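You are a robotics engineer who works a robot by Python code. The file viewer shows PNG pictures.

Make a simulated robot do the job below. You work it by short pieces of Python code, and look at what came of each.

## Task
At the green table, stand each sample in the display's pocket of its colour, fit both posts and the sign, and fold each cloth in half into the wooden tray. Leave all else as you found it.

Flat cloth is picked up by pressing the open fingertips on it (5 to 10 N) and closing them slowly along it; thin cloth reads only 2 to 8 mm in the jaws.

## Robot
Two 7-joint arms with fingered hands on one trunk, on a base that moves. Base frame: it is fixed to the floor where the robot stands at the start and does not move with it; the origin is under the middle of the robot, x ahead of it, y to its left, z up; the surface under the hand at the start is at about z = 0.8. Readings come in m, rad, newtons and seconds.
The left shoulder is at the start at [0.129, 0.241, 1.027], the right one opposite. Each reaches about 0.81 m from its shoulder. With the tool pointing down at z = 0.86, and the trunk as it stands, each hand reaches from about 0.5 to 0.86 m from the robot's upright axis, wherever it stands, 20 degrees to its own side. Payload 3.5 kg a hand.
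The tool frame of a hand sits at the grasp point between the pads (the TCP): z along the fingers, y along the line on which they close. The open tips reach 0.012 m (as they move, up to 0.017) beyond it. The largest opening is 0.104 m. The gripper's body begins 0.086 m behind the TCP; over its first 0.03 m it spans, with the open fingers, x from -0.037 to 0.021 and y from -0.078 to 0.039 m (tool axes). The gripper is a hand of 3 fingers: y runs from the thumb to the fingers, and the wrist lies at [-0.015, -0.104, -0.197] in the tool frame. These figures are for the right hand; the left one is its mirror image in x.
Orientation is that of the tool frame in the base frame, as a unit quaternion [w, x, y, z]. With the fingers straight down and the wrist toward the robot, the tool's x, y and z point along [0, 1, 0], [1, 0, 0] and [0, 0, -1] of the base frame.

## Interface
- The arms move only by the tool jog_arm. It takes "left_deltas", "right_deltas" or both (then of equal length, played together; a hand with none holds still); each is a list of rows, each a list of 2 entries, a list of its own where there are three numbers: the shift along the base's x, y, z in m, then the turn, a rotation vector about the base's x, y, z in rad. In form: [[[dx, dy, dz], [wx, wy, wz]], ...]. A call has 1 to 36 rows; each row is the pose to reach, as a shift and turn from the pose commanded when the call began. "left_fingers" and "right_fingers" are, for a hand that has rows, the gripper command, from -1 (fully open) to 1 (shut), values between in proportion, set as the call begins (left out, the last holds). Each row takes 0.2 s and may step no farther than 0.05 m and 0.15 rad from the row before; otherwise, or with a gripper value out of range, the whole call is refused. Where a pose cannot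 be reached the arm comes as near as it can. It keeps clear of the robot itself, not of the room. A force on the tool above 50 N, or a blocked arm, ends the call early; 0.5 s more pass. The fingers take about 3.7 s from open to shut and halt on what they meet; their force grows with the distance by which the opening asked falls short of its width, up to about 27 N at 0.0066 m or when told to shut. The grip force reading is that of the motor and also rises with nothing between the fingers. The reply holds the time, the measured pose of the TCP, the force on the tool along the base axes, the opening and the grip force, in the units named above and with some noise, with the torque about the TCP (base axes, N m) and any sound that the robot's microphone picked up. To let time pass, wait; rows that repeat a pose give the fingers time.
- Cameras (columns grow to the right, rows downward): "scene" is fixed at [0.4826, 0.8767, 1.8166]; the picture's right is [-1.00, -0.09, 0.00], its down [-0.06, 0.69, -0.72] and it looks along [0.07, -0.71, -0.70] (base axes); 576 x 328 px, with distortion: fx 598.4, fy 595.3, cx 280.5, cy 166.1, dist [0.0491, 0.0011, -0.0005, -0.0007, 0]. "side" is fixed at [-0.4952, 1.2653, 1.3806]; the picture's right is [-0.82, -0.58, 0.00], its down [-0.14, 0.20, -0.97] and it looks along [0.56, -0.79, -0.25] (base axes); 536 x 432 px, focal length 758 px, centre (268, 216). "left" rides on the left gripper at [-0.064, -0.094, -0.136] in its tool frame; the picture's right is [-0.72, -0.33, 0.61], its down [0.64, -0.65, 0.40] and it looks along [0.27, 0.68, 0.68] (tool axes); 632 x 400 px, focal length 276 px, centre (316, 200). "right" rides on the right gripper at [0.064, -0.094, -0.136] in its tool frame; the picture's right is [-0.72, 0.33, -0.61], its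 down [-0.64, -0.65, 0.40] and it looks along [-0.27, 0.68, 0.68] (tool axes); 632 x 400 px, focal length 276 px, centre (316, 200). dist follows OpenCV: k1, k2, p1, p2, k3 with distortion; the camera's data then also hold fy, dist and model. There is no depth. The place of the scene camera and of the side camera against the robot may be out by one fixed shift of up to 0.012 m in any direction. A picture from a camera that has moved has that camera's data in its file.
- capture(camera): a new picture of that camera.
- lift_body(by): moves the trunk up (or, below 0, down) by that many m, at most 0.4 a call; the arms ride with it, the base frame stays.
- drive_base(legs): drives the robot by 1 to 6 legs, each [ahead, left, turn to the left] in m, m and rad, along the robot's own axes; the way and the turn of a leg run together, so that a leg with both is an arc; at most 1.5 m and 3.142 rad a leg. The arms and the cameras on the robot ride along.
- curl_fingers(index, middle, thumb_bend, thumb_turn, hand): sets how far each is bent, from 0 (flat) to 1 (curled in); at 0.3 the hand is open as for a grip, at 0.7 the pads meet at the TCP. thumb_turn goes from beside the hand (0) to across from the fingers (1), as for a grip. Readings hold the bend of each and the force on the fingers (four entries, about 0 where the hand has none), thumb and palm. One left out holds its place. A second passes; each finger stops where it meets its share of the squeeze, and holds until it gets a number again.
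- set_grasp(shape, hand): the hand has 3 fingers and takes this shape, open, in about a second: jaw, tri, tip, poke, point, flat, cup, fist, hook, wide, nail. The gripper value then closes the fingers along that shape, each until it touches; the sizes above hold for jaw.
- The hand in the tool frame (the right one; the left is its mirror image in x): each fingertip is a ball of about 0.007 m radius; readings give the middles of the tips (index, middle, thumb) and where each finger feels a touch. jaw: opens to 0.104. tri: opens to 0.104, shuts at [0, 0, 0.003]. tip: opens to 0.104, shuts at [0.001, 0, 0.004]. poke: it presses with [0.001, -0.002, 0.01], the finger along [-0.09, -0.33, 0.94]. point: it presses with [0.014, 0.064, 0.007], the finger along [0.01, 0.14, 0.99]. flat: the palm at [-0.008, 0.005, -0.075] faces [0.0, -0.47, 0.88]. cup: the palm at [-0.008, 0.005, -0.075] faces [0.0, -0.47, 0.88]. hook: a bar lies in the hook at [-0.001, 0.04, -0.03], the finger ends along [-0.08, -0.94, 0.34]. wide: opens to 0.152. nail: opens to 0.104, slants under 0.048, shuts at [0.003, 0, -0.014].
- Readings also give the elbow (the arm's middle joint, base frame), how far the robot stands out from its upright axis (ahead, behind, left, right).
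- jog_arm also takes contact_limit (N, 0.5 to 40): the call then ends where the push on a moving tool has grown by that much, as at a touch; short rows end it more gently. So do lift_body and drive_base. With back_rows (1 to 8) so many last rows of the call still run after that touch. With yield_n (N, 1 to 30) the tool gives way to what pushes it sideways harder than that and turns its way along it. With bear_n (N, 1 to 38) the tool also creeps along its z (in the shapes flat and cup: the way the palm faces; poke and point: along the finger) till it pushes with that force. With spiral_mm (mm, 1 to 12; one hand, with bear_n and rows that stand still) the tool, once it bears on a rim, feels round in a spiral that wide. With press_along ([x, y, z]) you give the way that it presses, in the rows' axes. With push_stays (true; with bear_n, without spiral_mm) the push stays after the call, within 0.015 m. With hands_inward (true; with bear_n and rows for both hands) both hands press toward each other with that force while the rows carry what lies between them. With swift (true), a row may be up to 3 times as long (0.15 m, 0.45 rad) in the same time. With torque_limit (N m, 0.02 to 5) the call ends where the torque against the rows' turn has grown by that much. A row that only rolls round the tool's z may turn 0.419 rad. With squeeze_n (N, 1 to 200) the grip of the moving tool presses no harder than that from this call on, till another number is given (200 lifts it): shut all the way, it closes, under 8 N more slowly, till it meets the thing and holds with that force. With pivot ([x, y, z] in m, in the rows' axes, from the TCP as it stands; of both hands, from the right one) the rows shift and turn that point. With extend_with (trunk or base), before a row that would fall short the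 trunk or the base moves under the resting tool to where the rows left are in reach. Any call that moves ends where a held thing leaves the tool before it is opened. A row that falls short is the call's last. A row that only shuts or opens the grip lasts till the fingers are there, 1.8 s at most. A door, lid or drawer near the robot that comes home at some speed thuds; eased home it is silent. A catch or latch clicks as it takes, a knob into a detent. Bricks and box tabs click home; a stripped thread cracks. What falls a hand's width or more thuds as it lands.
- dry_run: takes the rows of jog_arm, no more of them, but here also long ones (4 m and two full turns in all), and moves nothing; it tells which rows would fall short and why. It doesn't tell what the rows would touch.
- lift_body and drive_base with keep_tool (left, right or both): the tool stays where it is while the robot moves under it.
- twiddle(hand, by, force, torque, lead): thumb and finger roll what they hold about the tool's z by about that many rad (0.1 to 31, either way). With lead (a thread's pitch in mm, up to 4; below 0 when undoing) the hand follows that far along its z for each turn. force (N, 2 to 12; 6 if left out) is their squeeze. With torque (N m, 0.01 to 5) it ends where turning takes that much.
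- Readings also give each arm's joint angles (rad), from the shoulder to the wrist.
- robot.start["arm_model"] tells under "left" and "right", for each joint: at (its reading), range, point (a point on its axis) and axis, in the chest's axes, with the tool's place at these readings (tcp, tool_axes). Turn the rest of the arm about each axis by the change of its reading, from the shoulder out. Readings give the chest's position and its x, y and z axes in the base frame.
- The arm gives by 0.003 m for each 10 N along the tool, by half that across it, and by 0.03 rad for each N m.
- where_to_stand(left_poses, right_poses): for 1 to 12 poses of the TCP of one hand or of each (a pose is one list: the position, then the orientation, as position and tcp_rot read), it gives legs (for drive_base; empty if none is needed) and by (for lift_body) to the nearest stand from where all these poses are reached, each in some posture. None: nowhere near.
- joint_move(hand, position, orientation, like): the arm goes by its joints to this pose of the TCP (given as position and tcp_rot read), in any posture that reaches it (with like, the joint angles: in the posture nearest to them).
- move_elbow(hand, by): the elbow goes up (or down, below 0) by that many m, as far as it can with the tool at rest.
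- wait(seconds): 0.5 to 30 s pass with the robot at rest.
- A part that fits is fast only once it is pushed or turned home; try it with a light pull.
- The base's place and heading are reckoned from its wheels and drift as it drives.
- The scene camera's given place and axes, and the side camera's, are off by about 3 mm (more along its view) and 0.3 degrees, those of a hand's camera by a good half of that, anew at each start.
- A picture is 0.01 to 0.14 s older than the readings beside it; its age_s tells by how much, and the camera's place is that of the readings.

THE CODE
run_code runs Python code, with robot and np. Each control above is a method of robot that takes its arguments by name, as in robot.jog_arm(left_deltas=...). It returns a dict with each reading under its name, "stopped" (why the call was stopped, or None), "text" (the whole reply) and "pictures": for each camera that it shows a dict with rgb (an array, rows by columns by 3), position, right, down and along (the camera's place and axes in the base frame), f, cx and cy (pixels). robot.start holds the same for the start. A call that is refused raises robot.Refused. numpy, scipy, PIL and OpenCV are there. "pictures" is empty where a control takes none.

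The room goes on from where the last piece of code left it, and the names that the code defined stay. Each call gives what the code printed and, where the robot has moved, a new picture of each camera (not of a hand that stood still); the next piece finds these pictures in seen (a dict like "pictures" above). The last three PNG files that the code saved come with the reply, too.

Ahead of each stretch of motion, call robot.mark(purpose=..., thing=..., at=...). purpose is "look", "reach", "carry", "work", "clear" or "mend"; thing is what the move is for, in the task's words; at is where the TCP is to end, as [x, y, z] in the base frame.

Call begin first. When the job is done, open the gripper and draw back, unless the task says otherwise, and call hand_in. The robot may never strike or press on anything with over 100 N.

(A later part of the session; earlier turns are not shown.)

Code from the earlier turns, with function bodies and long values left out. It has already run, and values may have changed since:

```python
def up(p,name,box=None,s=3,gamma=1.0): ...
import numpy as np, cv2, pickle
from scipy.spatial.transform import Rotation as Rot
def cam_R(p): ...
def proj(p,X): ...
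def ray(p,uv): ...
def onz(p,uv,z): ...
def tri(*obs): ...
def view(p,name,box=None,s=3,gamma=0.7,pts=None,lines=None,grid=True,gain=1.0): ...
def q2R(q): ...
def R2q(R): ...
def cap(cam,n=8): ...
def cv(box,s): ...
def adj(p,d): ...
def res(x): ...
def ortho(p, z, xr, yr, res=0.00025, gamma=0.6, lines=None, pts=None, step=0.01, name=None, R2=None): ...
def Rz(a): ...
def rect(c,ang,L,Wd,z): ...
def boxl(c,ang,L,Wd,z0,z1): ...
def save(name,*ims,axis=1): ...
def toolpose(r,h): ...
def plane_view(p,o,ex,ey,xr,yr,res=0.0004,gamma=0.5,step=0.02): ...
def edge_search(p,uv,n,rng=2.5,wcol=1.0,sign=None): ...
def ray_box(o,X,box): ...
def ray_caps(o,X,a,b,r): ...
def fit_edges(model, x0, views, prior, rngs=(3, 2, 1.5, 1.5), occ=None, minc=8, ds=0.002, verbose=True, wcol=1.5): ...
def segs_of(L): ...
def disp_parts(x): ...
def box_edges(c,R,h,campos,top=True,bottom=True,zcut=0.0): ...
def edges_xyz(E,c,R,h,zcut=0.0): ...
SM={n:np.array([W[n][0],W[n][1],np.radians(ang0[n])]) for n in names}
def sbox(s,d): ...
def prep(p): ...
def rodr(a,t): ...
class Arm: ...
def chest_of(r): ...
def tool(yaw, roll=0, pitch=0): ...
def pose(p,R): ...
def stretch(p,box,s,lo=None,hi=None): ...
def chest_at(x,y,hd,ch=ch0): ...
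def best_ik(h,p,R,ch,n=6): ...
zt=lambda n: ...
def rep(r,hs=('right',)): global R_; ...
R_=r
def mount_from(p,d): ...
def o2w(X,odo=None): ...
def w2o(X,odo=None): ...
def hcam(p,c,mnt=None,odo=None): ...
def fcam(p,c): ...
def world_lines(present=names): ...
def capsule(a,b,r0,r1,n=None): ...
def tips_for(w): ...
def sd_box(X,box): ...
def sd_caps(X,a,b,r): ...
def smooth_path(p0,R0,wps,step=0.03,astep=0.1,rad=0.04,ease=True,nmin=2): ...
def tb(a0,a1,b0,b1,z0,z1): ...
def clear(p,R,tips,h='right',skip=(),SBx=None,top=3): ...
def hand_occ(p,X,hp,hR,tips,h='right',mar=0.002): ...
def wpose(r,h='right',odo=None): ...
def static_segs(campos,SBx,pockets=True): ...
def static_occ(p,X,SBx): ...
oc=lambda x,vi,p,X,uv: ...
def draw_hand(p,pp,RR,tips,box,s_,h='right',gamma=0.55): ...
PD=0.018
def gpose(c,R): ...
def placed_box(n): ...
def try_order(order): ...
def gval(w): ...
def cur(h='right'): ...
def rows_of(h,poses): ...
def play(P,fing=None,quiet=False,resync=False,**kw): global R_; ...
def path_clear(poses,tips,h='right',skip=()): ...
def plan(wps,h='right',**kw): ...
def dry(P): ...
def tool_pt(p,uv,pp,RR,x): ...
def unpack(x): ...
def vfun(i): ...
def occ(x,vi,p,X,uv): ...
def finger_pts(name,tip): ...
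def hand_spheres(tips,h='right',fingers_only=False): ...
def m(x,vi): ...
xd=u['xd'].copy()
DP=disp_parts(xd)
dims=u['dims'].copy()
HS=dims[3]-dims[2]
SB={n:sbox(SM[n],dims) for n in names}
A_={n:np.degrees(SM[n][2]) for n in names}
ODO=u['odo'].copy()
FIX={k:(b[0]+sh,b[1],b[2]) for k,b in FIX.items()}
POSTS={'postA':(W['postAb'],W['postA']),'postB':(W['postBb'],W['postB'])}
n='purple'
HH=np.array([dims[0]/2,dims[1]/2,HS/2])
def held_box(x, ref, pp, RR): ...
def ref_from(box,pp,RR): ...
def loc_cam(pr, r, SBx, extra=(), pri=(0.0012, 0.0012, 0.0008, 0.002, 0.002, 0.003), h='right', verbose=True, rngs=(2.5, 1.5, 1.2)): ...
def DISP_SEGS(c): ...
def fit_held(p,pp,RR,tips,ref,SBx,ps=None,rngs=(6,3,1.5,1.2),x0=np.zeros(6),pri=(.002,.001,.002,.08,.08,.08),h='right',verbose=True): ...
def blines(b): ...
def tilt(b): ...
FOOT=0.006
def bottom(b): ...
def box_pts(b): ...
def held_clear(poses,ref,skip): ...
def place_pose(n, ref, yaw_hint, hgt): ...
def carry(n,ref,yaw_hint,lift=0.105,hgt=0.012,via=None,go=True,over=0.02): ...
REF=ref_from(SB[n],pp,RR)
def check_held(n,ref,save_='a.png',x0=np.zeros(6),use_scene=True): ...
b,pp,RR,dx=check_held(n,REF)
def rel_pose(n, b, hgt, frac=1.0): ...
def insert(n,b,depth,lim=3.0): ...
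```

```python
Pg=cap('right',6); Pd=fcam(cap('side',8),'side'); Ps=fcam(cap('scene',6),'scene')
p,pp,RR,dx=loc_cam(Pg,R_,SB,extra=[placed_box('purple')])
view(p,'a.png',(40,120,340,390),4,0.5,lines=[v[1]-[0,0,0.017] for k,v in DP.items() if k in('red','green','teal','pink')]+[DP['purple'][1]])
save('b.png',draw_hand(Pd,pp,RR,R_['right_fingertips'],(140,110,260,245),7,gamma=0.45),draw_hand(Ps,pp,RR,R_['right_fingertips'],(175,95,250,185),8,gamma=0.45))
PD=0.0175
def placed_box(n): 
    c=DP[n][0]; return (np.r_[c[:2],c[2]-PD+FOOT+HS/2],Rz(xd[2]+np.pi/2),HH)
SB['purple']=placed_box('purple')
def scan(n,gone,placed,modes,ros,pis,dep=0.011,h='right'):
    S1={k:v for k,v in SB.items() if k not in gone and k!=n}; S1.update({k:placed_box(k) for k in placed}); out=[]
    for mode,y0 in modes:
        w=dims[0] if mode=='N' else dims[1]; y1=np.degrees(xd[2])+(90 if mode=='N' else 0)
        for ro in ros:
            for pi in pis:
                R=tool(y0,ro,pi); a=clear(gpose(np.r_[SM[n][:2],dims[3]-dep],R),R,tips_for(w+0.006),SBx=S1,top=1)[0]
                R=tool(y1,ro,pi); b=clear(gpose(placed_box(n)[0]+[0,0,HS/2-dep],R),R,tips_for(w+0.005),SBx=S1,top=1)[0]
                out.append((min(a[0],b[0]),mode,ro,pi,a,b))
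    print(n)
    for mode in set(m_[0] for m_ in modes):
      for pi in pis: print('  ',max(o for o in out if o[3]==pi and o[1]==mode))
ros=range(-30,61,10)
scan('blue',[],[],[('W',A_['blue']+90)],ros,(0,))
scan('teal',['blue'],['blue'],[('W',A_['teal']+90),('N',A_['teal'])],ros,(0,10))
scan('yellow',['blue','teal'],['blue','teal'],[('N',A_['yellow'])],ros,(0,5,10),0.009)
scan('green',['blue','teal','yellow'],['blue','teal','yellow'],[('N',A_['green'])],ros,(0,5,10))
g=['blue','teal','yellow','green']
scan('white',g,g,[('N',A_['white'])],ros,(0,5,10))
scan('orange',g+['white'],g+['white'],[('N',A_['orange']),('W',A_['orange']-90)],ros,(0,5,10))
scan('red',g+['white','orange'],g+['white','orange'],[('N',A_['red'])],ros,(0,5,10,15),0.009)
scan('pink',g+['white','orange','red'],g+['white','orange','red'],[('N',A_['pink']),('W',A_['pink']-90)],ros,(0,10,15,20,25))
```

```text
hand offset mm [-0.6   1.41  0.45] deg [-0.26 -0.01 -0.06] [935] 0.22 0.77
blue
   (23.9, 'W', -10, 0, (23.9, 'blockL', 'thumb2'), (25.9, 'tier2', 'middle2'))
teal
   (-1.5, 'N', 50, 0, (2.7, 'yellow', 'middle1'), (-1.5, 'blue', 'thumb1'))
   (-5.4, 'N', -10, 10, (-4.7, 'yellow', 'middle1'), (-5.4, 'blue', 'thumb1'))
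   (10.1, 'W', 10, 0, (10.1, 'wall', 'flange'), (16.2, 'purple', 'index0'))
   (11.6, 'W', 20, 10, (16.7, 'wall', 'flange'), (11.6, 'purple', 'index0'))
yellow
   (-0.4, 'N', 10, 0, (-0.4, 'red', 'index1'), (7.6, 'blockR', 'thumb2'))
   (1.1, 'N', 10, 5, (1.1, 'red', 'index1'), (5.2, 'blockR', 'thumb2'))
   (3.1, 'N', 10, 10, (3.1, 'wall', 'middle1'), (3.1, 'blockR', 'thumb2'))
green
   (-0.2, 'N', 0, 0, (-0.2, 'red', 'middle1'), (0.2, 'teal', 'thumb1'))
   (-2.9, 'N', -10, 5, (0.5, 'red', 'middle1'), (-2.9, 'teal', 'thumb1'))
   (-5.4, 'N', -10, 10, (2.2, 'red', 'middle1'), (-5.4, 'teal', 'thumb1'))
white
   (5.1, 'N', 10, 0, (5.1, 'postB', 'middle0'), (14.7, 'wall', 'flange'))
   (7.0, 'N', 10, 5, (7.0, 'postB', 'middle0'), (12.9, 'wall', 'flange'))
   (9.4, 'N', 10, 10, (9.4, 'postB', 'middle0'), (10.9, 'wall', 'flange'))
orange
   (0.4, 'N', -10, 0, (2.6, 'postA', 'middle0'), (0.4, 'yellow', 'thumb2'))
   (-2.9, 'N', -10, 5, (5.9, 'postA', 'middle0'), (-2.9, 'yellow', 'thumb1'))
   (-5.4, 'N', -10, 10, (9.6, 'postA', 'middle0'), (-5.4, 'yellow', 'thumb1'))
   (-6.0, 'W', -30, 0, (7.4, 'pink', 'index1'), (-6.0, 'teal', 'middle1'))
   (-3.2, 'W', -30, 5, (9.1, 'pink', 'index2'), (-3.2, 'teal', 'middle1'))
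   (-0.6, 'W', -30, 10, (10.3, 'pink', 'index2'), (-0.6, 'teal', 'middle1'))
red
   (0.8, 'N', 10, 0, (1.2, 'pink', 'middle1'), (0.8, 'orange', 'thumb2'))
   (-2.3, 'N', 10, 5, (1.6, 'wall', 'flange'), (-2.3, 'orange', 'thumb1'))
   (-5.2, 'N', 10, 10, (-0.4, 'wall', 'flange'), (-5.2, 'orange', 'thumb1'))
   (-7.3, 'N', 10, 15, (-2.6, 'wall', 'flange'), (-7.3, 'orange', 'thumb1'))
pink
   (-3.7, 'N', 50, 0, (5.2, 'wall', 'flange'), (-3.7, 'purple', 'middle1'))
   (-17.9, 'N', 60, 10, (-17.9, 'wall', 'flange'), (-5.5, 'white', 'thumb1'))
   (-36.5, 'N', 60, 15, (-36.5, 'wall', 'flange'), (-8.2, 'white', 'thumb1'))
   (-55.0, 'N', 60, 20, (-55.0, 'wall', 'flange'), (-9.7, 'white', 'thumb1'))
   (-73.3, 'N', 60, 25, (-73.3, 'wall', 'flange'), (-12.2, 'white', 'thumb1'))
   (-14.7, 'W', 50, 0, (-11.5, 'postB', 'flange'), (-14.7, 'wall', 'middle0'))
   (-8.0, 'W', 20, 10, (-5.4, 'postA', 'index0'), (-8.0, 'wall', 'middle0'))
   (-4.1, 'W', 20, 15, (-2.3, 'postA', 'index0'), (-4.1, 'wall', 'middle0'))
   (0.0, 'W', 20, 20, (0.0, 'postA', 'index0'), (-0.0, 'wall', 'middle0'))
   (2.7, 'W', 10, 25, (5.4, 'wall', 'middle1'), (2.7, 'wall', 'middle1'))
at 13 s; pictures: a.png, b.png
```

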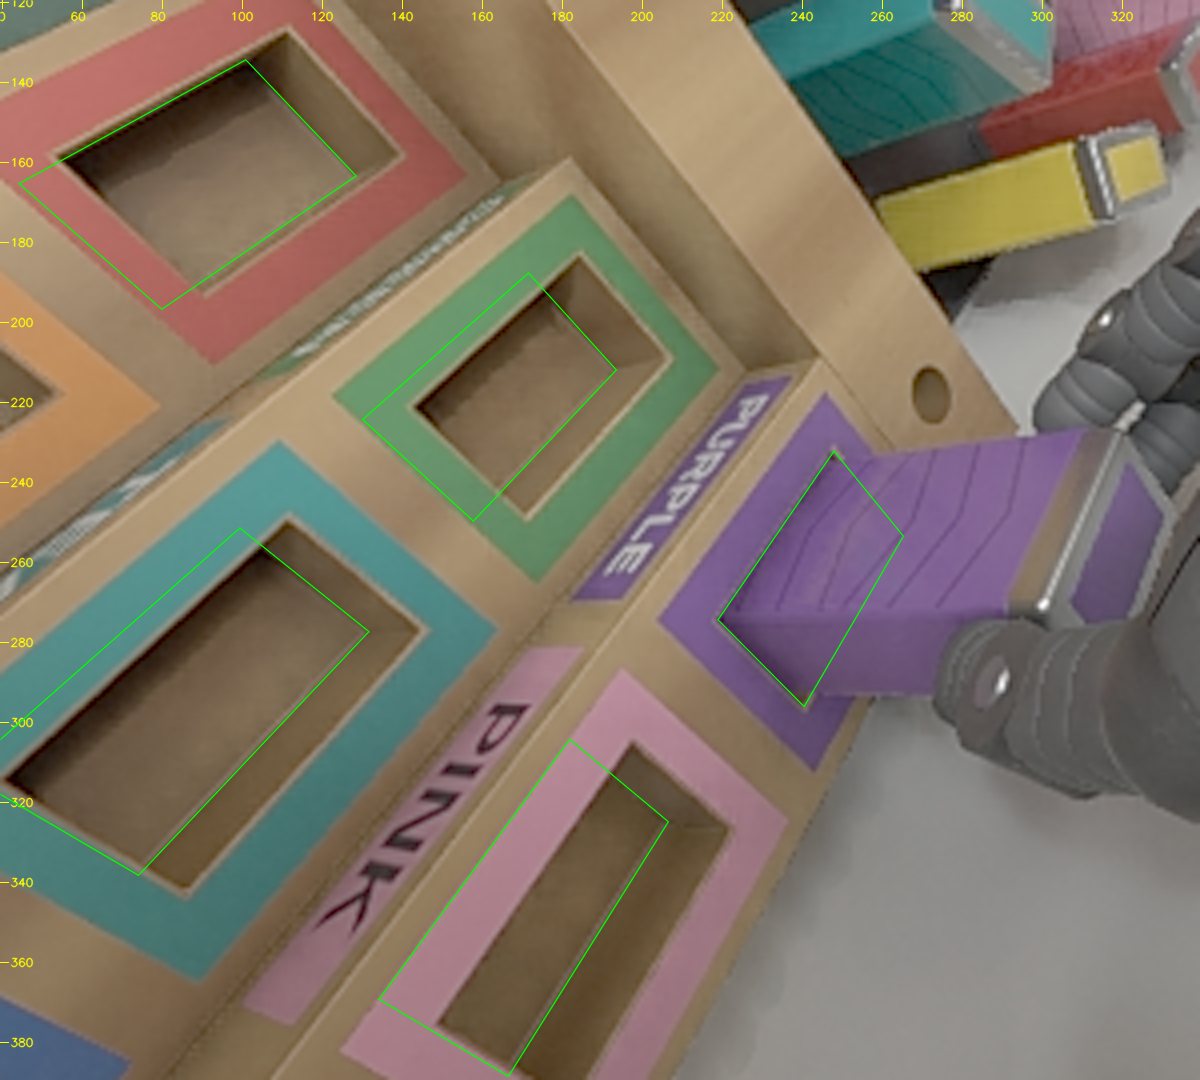

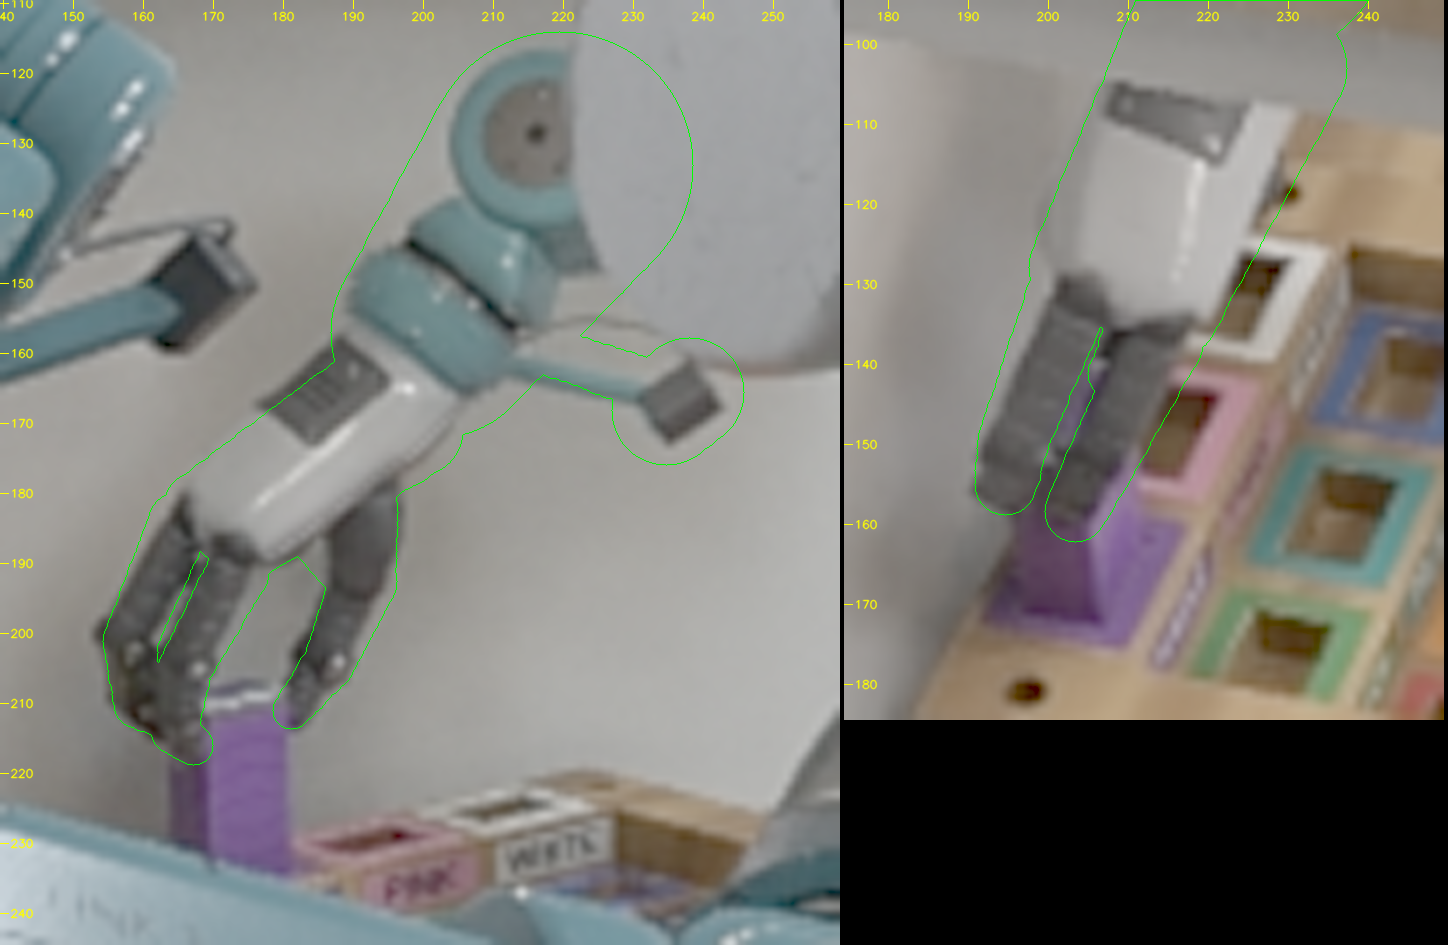

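```python
def scan(n,done,modes,ros,pis,dep=0.011,h='right'):
    S1={k:v for k,v in SB.items() if k not in done and k!=n}; S1.update({k:placed_box(k) for k in done}); out=[]
    for mode,y0 in modes:
        w=dims[0] if mode=='N' else dims[1]; y1=np.degrees(xd[2])+(90 if mode=='N' else 0)
        for ro in ros:
            for pi in pis:
                dd=dep+(w/2+.007)*np.sin(np.radians(abs(pi)))+0.0085*np.sin(np.radians(abs(ro)))
                R=tool(y0,ro,pi); a=clear(gpose(np.r_[SM[n][:2],dims[3]-dd],R),R,tips_for(w+0.006),SBx=S1,top=1)[0]
                R=tool(y1,ro,pi); b=clear(gpose(placed_box(n)[0]+[0,0,HS/2-dd],R),R,tips_for(w+0.005),SBx=S1,top=1)[0]
                out.append((min(a[0],b[0]),mode,ro,pi,a,b))
    print(n,'after',done)
    for mode in set(m_[0] for m_ in modes):
      for pi in pis: print('  ',max(o for o in out if o[3]==pi and o[1]==mode))
ros=range(-30,61,5)
scan('blue',[],[('W',A_['blue']+90)],ros,(0,),0.012)
scan('green',['blue'],[('N',A_['green']),('W',A_['green']+90)],ros,(0,5,10),0.007)
scan('yellow',['blue','green'],[('N',A_['yellow'])],ros,(0,5,10),0.006)
scan('white',['blue','green','yellow'],[('N',A_['white'])],ros,(0,5),0.007)
scan('red',['blue','green','yellow','white'],[('N',A_['red'])],ros,(0,5,10),0.006)
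scan('orange',['blue','green','yellow','white','red'],[('W',A_['orange']-90)],ros,(0,5),0.009)
scan('teal',['blue','green','yellow','white','red','orange'],[('W',A_['teal']+90)],ros,(0,),0.009)
scan('pink',['blue','green','yellow','white','red','orange','teal'],[('W',A_['pink']-90)],ros,(15,20,25,30),0.006)
```

```text
blue after []
   (22.5, 'W', 0, 0, (22.5, 'blockL', 'thumb1'), (26.4, 'tier2', 'middle2'))
green after ['blue']
   (4.3, 'N', 45, 0, (4.3, 'red', 'middle1'), (19.9, 'blockL', 'index2'))
   (5.6, 'N', 40, 5, (5.6, 'red', 'middle2'), (20.6, 'blockL', 'index2'))
   (7.6, 'N', 40, 10, (7.6, 'orange', 'index0'), (20.3, 'blockL', 'index2'))
   (-8.2, 'W', 60, 0, (3.3, 'white', 'middle1'), (-8.2, 'purple', 'middle1'))
   (-4.4, 'W', 60, 5, (-3.2, 'blockL', 'cam'), (-4.4, 'purple', 'middle1'))
   (-2.6, 'W', 10, 10, (5.8, 'wall', 'flange'), (-2.6, 'purple', 'middle1'))
yellow after ['blue', 'green']
   (-0.2, 'N', 10, 0, (-0.2, 'red', 'index1'), (9.1, 'blockR', 'thumb2'))
   (0.9, 'N', 10, 5, (0.9, 'red', 'index1'), (4.6, 'blockR', 'thumb2'))
   (0.7, 'N', 5, 10, (0.7, 'wall', 'middle0'), (1.3, 'blockR', 'thumb2'))
white after ['blue', 'green', 'yellow']
   (5.1, 'N', 10, 0, (5.1, 'postB', 'middle0'), (14.7, 'wall', 'flange'))
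   (7.0, 'N', 10, 5, (7.0, 'postB', 'middle0'), (12.9, 'wall', 'flange'))
red after ['blue', 'green', 'yellow', 'white']
   (1.6, 'N', 10, 0, (1.6, 'pink', 'middle1'), (8.2, 'blockL', 'index2'))
   (1.6, 'N', 10, 5, (1.6, 'wall', 'flange'), (8.4, 'blockL', 'index2'))
   (2.0, 'N', 15, 10, (2.0, 'pink', 'middle1'), (7.2, 'blockL', 'index2'))
orange after ['blue', 'green', 'yellow', 'white', 'red']
   (5.0, 'W', -25, 0, (6.0, 'pink', 'index1'), (5.0, 'blue', 'middle0'))
   (6.2, 'W', -20, 5, (6.2, 'pink', 'index1'), (9.8, 'blue', 'middle0'))
teal after ['blue', 'green', 'yellow', 'white', 'red', 'orange']
   (12.5, 'W', 15, 0, (25.1, 'wall', 'flange'), (12.5, 'purple', 'index0'))
pink after ['blue', 'green', 'yellow', 'white', 'red', 'orange', 'teal']
   (-4.1, 'W', 20, 15, (-2.3, 'postA', 'index0'), (-4.1, 'wall', 'middle0'))
   (-0.0, 'W', 20, 20, (0.1, 'postA', 'index0'), (-0.0, 'wall', 'middle0'))
   (1.3, 'W', 0, 25, (2.1, 'wall', 'middle0'), (1.3, 'teal', 'thumb1'))
   (-3.2, 'W', 0, 30, (3.7, 'wall', 'middle1'), (-3.2, 'teal', 'thumb1'))
at 13 s; pictures: none, as the robot has not moved
```

```python
def release(thing,w,up=0.03,h='right',hold=3):
    p0,R0=cur(h); robot.mark(purpose='clear',thing=thing,at=w2o(p0+[0,0,up]).tolist())
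    ps=[(p0,R0)]*hold+[(p0+[0,0,up*f],R0) for f in(0.15,0.5,1.0)]
    return play({h:ps},{h:gval(w)},squeeze_n=10)
def grasp_pose(n,y0,ro,pi,dep,off=(0,0)):
    R=tool(y0,ro,pi); return gpose(np.r_[SM[n][:2],dims[3]-dep]+Rz(np.radians(y0))@[off[0],off[1],0],R),R
def reach(n,pg,Rg,w,hov=0.03,zt=None,via=None,go=True):
    p0,R0=cur(); zt=zt or max(p0[2],pg[2]+hov+0.035)
    wps=(via or [])+[(np.r_[pg[:2],zt],Rg,0.05),(pg+[0,0,hov],Rg)]
    ps=plan(wps); c=path_clear(ps,tips_for(max(w,R_['right_grip_width']))); d=dry({'right':ps}); print(len(ps),'hand',c,d)
    if go and c[0][0]>3 and 'every row' in d:
        robot.mark(purpose='reach',thing=n+' sample',at=w2o(pg).tolist()); play({'right':ps},{'right':gval(w)})
    else: print('NOT MOVED')
def look_pick(n,save_='a.png'):
    Pg=cap('right',6); r=R_; p,pp,RR,dx=loc_cam(Pg,r,SB)
    b0=SB[n]; E=box_edges(*b0,p['position'],top=False); oth={k:v for k,v in SB.items() if k!=n}
    bx=lambda x:(b0[0]+[x[0],x[1],0],Rz(x[2])@b0[1],b0[2])
    oc=lambda x,vi,q,X,uv: static_occ(q,X,oth)|hand_occ(q,X,pp,RR,r['right_fingertips'],mar=0.003)
    x,info=fit_edges(lambda x,vi:edges_xyz(E,*bx(x),zcut=0.007),np.zeros(3),[p],[.0005,.0005,.02],rngs=(2,1.5),occ=oc,verbose=False,minc=5)
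    print('sample off mm',(x[:2]*1000).round(2),'deg',round(np.degrees(x[2]),2),info['n'],info['inl'])
    uv=proj(p,b0[0])[0]; view(p,save_,(uv[0]-110,uv[1]-110,uv[0]+130,uv[1]+100),4,0.5,lines=[l for b in SB.values() for l in blines(b)])
    return dx,x
release('purple sample',0.046)
n='blue'; G=(A_[n]+90,0,0,0.015); pg,Rg=grasp_pose(n,*G)
reach(n,pg,Rg,0.036); dx,xo=look_pick(n)
```

```text
right err mm [-0.7 -0.3  0.3] deg [-0.11  0.01 -0.02]
t 15.8 stopped None
right p [0.7327, -0.0748, 0.9631] F [0.5, 0.6, 0.3] M [-0.12, 0.04, -0.01] w 0.0456 gf 0.0 bend [0.52, 0.53, 0.51, 1.0] ff [0.1, 0.1, 0.1, 0.0, 0.0, 0.1]
right joints allow a turn about the tool's z of: [4.189, -0.873]
9 hand ((10.2, 'purple', 'thumb2'), 0) every row is in reach
right err mm [-0.2 -0.6 -0.6] deg [-0.11 -0.12  0.31]
t 18.1 stopped None
right p [0.6479, 0.0648, 0.9099] F [0.6, -0.3, 0.2] M [0.03, 0.04, 0.07] w 0.0372 gf 0.1 bend [0.56, 0.56, 0.54, 1.0] ff [0.1, 0.1, 0.0, 0.0, 0.0, 0.1]
right joints allow a turn about the tool's z of: [4.014, -1.047]
hand offset mm [-0.48  1.48 -0.02] deg [ 0.   -0.09 -0.07] [224] 0.21 0.76
sample off mm [0.03 0.14] deg 2.52 [113] 0.9292035398230089
at 18 s; pictures: scene, right, side, a.png
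```

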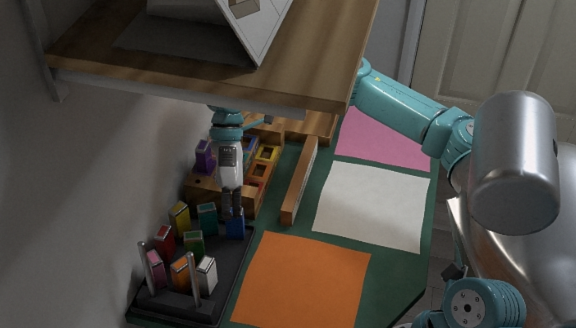

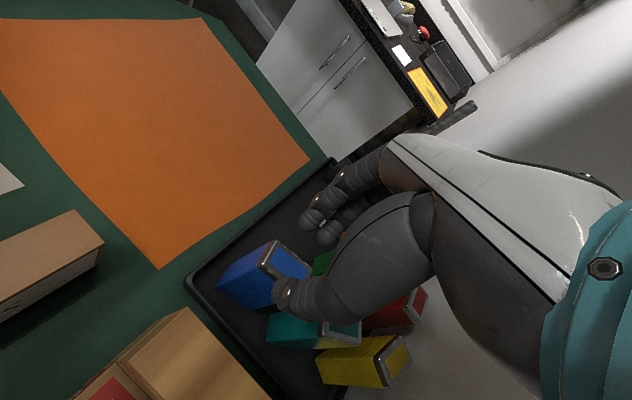

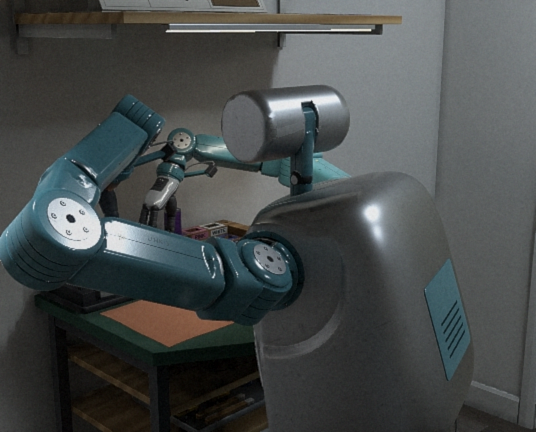

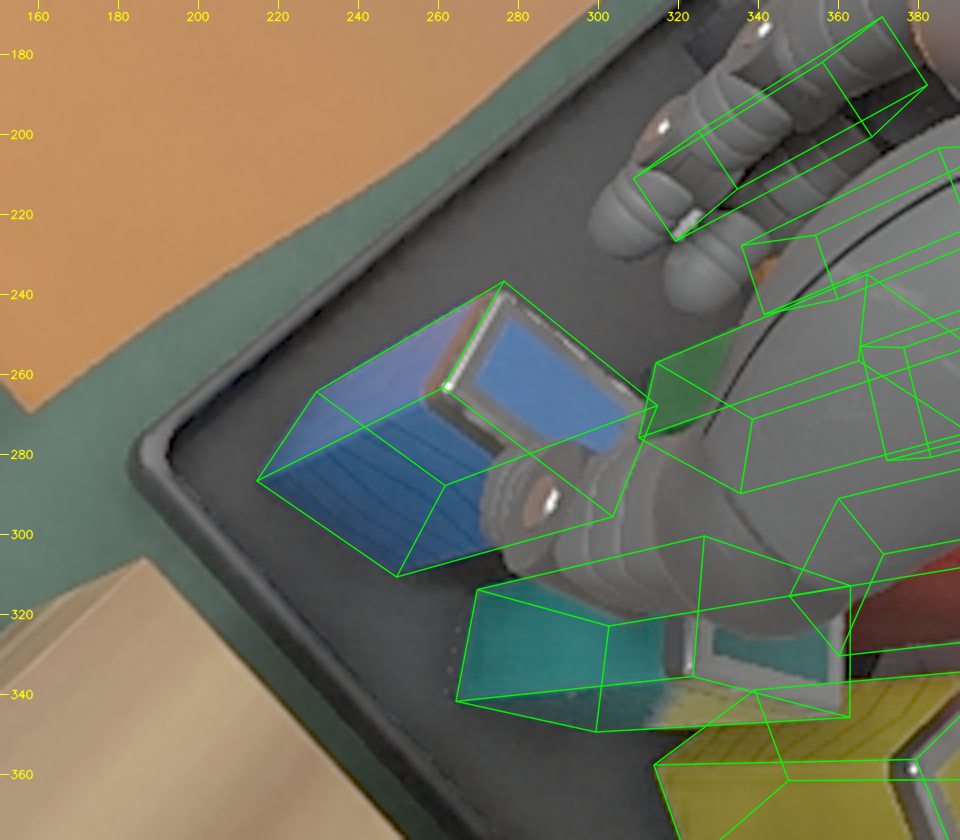

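```python
ODO[:2]+=[-0.0004,0.0013]; dx[:2]-=[-0.0004,0.0013]
def grab(n,G,dx,xo,sq=10,off=(0,0),step=0.012):
    global REF
    SM[n]=SM[n]+[xo[0],xo[1],0.5*xo[2]]; SB[n]=sbox(SM[n],dims)
    pg,Rg=grasp_pose(n,G[0]+np.degrees(0.5*xo[2]),*G[1:],off=off); pc=pg-dx[:3]*[1,1,0.5]
    ps=plan([(pc+[0,0,0.02],Rg),(pc,Rg)],step=step)
    print('clear',path_clear([(p+dx[:3]*[1,1,.5],R) for p,R in ps],R_['right_fingertips'],skip=(n,)))
    r=play({'right':ps},quiet=True)
    if r['stopped'] or max(r['right_finger forces'])>0.5: rep(r); print('TOUCHED'); return False
    r=play({'right':[cur()]},{'right':1.0},squeeze_n=sq); print(r['right_fingertips'])
    Pg=cap('right',4); oth={k:v for k,v in SB.items() if k!=n}
    p,pp,RR,d2=loc_cam(Pg,r,oth,extra=[SB[n]]); ref=ref_from(SB[n],pp,RR)
    b,xh=fit_held(p,pp,RR,r['right_fingertips'],ref,oth); print('tilt',tilt(b))
    view(p,'g.png',(190,170,400,340),4,0.5,lines=blines(b))
    xh[:3]*=0.5; REF=ref_from(held_box(xh,ref,pp,RR),pp,RR)
    ff=r['right_finger forces']; return min(ff[0],ff[1])>1.0 and np.abs(tilt(b)).max()<4
if grab(n,G,dx,xo):
    ps=carry(n,REF,-10,lift=0.10); SB.pop(n); b,pp,RR,dx=check_held(n,REF)
```

```text
clear ((19.6, 'blockL', 'thumb2'), 4)
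right err mm [-0.7 -0.2  0.2] deg [ 0.01 -0.11 -0.04]
t 20.7 stopped None
right p [0.6479, 0.0638, 0.8807] F [0.7, 0.2, 0.2] M [-0.03, 0.09, 0.08] w 0.0183 gf 9.9 bend [0.63, 0.63, 0.62, 1.0] ff [5.9, 3.1, 0.0, 0.0, 8.9, 0.1]
right joints allow a turn about the tool's z of: [4.014, -1.222]
[[0.0053, 0.0167, 0.0039], [-0.0107, 0.0162, 0.0038], [0.0002, -0.0183, 0.0032]]
hand offset mm [-0.06  0.01  0.08] deg [-0.05  0.01  0.04] [135] 0.15 0.85
held shift mm [ 0.19 -0.68  1.45] deg [-0.12 -0.32 -1.66] [103] 0.11 0.91 sd [0.58 1.18 1.18 1.23 0.67 0.28]
tilt [-0.27 -0.2 ]
25 hand ((28.2, 'teal', 'middle2'), 0) held [(12.1, 'tier1', 24), (13.6, 'blockR', 23)] every row is in reach
right err mm [-0.6 -0.4 -0.1] deg [0.03 0.08 0.09]
t 26.1 stopped None
right p [0.6648, -0.1883, 0.9399] F [-0.3, 0.8, 0.0] M [-0.11, -0.01, -0.05] w 0.0186 gf 10.2 bend [0.64, 0.64, 0.62, 1.0] ff [6.2, 3.1, 0.0, 0.0, 9.3, 0.1]
right joints allow a turn about the tool's z of: [2.094, -1.745]
hand offset mm [ 0.14 -0.63  0.36] deg [ 0.39 -0.02  0.16] [860] 0.16 0.88
held shift mm [ 1.42 -1.64  5.08] deg [-0.2   0.65  3.27] [108, 116] 0.12 0.96 sd [0.19 0.31 0.43 0.38 0.23 0.22]
foot vs pocket (a,b,z) mm [-1.84  1.73  7.22] tilt [-0.09 -1.03] yaw -3.03
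at 26 s; pictures: scene, right, side, g.png, a.png
```

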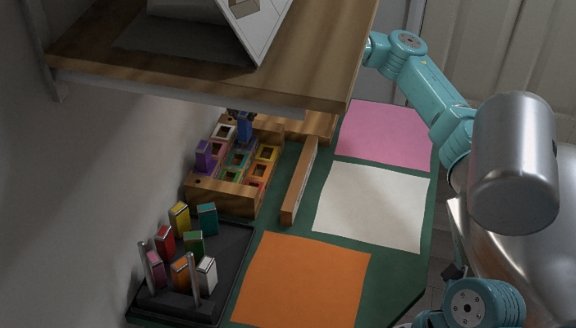

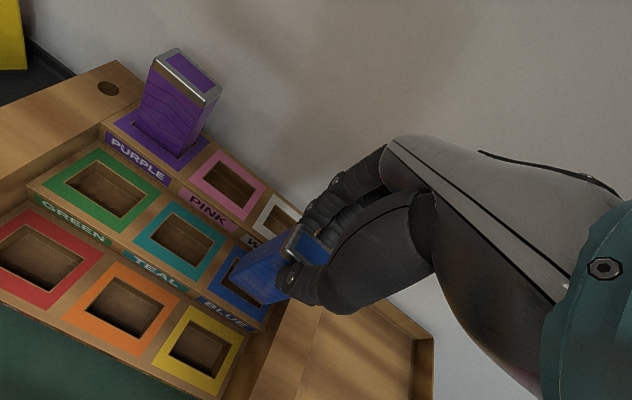

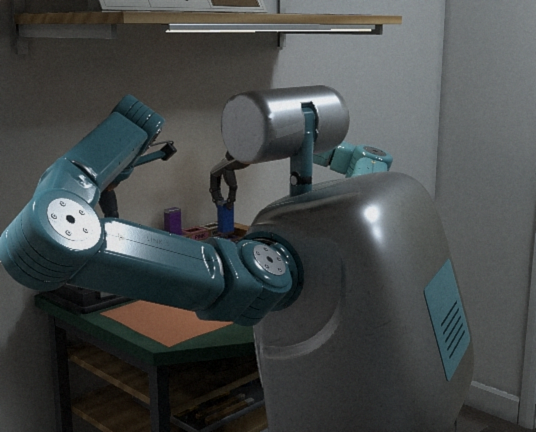

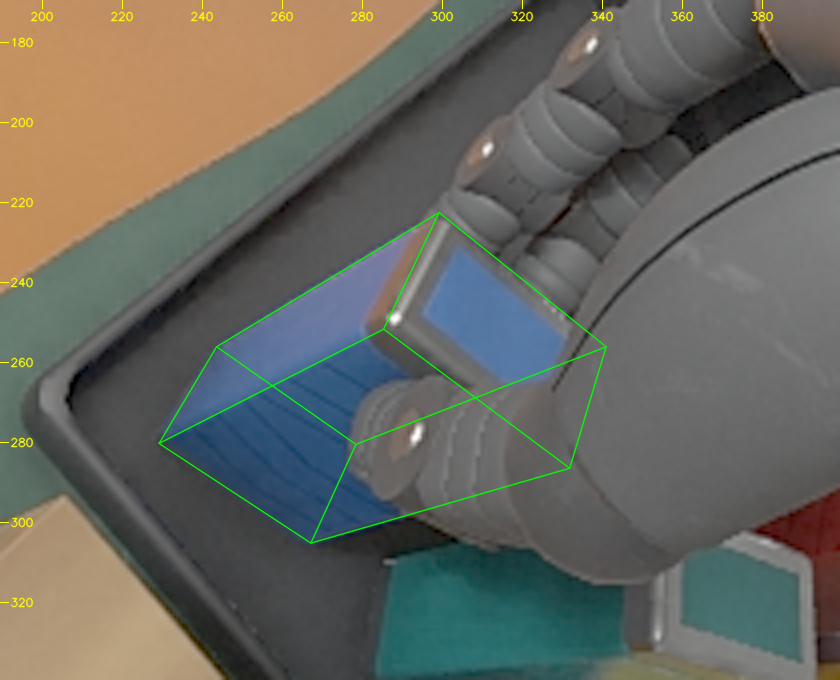

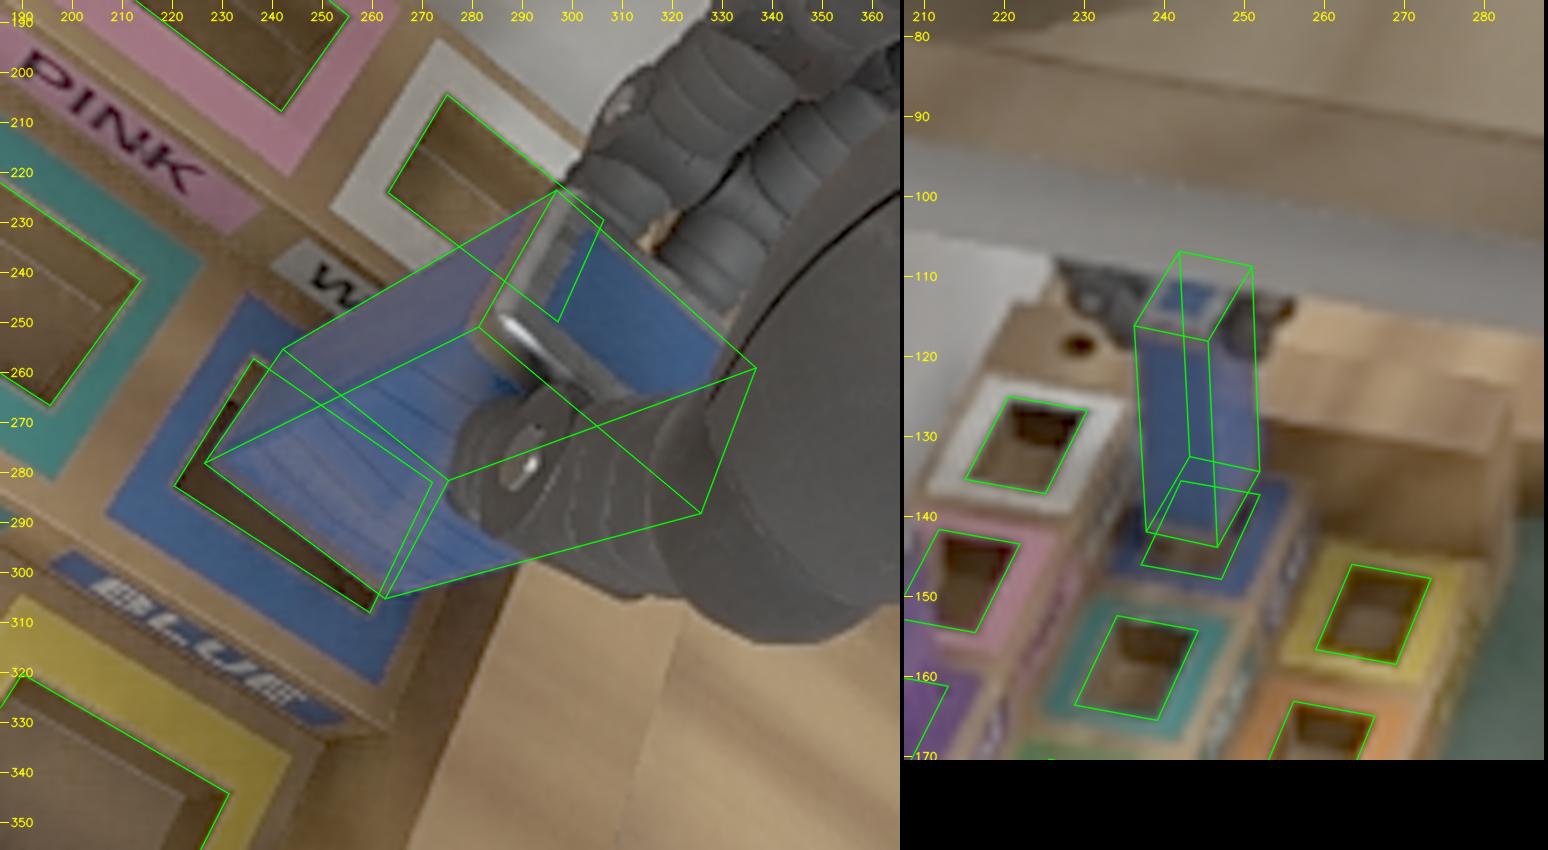

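```python
# new sample model: centre at the middle of the full 85 mm body
SD=np.array([0.01845,0.0113,0.0425,0.0062,0.003,0.0008])  # hx,hy,hz,cap height,cap radius,upright edge radius
def full(b): return (b[0]-b[1][:,2]*FOOT/2,b[1])
def samp_plan(c,R,campos,sd=None):
    sd=SD if sd is None else sd
    o=(np.array(campos)-c)@R; out=[]; vis={(k,s):s*o[k]>sd[k] for k in range(3) for s in(-1,1)}
    for si in(-1,1):
        for sj in(-1,1):
            a,b=vis[(0,si)],vis[(1,sj)]
            if a or b: out.append(('v',si,sj,a and b))
    for k in(0,1):
        for s in(-1,1):
            if vis[(k,s)] and s*o[k]>sd[k]+0.015: out+=[('c',k,s,1),('c',k,s,-1),('s',k,s,-1)]
            elif vis[(2,1)] and not vis[(k,s)]: out.append(('s',k,s,1))
    return out
def samp_segs(E,c,R,campos,sd=None):
    sd=SD if sd is None else sd
    o=(np.array(campos)-c)@R; h=sd[:3]; hb=sd[2]-sd[3]; out=[]
    for e in E:
        if e[0]=='v':
            _,si,sj,inner=e; r=sd[5]; ax=np.array([si*(h[0]-r),sj*(h[1]-r),0]); v=(o-ax)[:2]; mm=np.array([-v[1],v[0]])/np.linalg.norm(v)
            if mm@[si,sj]<0: mm=-mm
            if inner: mm=np.array([si,sj])*0.7071
            A=ax+np.r_[mm*r,-hb]; B=A+[0,0,2*hb]
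        else:
            _,k,s,t=e; j=1-k; A=np.zeros(3)
            if e[0]=='c': A[k]=s*h[k]; A[2]=t*hb; e_=0.001
            else:
                r=sd[4]; ax=np.array([s*(h[k]-r),t*(h[2]-r)]); v=o[[k,2]]-ax; mm=np.array([-v[1],v[0]])/np.linalg.norm(v)
                if mm@[s,t]<0: mm=-mm
                A[[k,2]]=ax+r*mm; e_=0.002
            B=A.copy(); A[j]=-h[j]+e_; B[j]=h[j]-e_
        out.append((c+R@A,c+R@B))
    return out
Pg=cap('right',8); Ps=fcam(cap('scene',8),'scene'); r=R_
oth={k:v for k,v in SB.items() if k!='purple'}
pp0,RR0=wpose(r); b0=held_box(np.zeros(6),REF,pp0,RR0)
p,pp,RR,dx=loc_cam(Pg,r,oth,extra=[SB['purple'],(b0[0]-b0[1][:,2]*0.003,b0[1],b0[2]+[0,0,0.003])])
cP,RP=full(SB['purple']); E=[samp_plan(cP,RP,v['position']) for v in(p,Ps)]
def bxp(x): dR=Rot.from_rotvec(x[3:6]).as_matrix(); return cP+x[:3],dR@RP
x,info=fit_edges(lambda x,vi:samp_segs(E[vi],*bxp(x),(p,Ps)[vi]['position'],x[6:]),np.r_[np.zeros(6),SD],[p,Ps],[.001,.001,.0005,.03,.03,.03,.0003,.0003,.0003,.001,.001,.0005],rngs=(3,2,1.5),occ=lambda x,vi,q,X,uv:static_occ(q,X,oth),minc=5)
cB,RB=full(held_box(np.zeros(6),REF,pp,RR))
L=[np.array(s) for s in samp_segs(E[0],*bxp(x),p['position'],x[6:])]+[np.array(s) for s in samp_segs(samp_plan(cB,RB,p['position']),cB,RB,p['position'])]
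save('a.png',view(p,None,(120,35,235,165),7,0.5,lines=L),view(p,None,(210,210,340,320),7,0.5,lines=L))
save('b.png',view(p,None,(210,210,340,320),7,0.5),view(Ps,None,(225,100,265,155),14,0.5))
```

```text
hand offset mm [ 0.18 -0.61  0.35] deg [0.38 0.   0.16] [779] 0.16 0.87
fit [ 0.0002  0.0002 -0.0023  0.0077  0.0116  0.0105  0.0182  0.011   0.0425  0.0063  0.0029 -0.0012] {'n': [131, 135], 'med': 0.14230052865481585, 'inl': 0.8383458646616542, 'sd': array([0.0002, 0.0001, 0.0006, 0.0023, 0.0059, 0.0049, 0.0002, 0.0002, 0.0003, 0.0006, 0.0009, 0.0008])}
at 26 s; pictures: a.png, b.png
```

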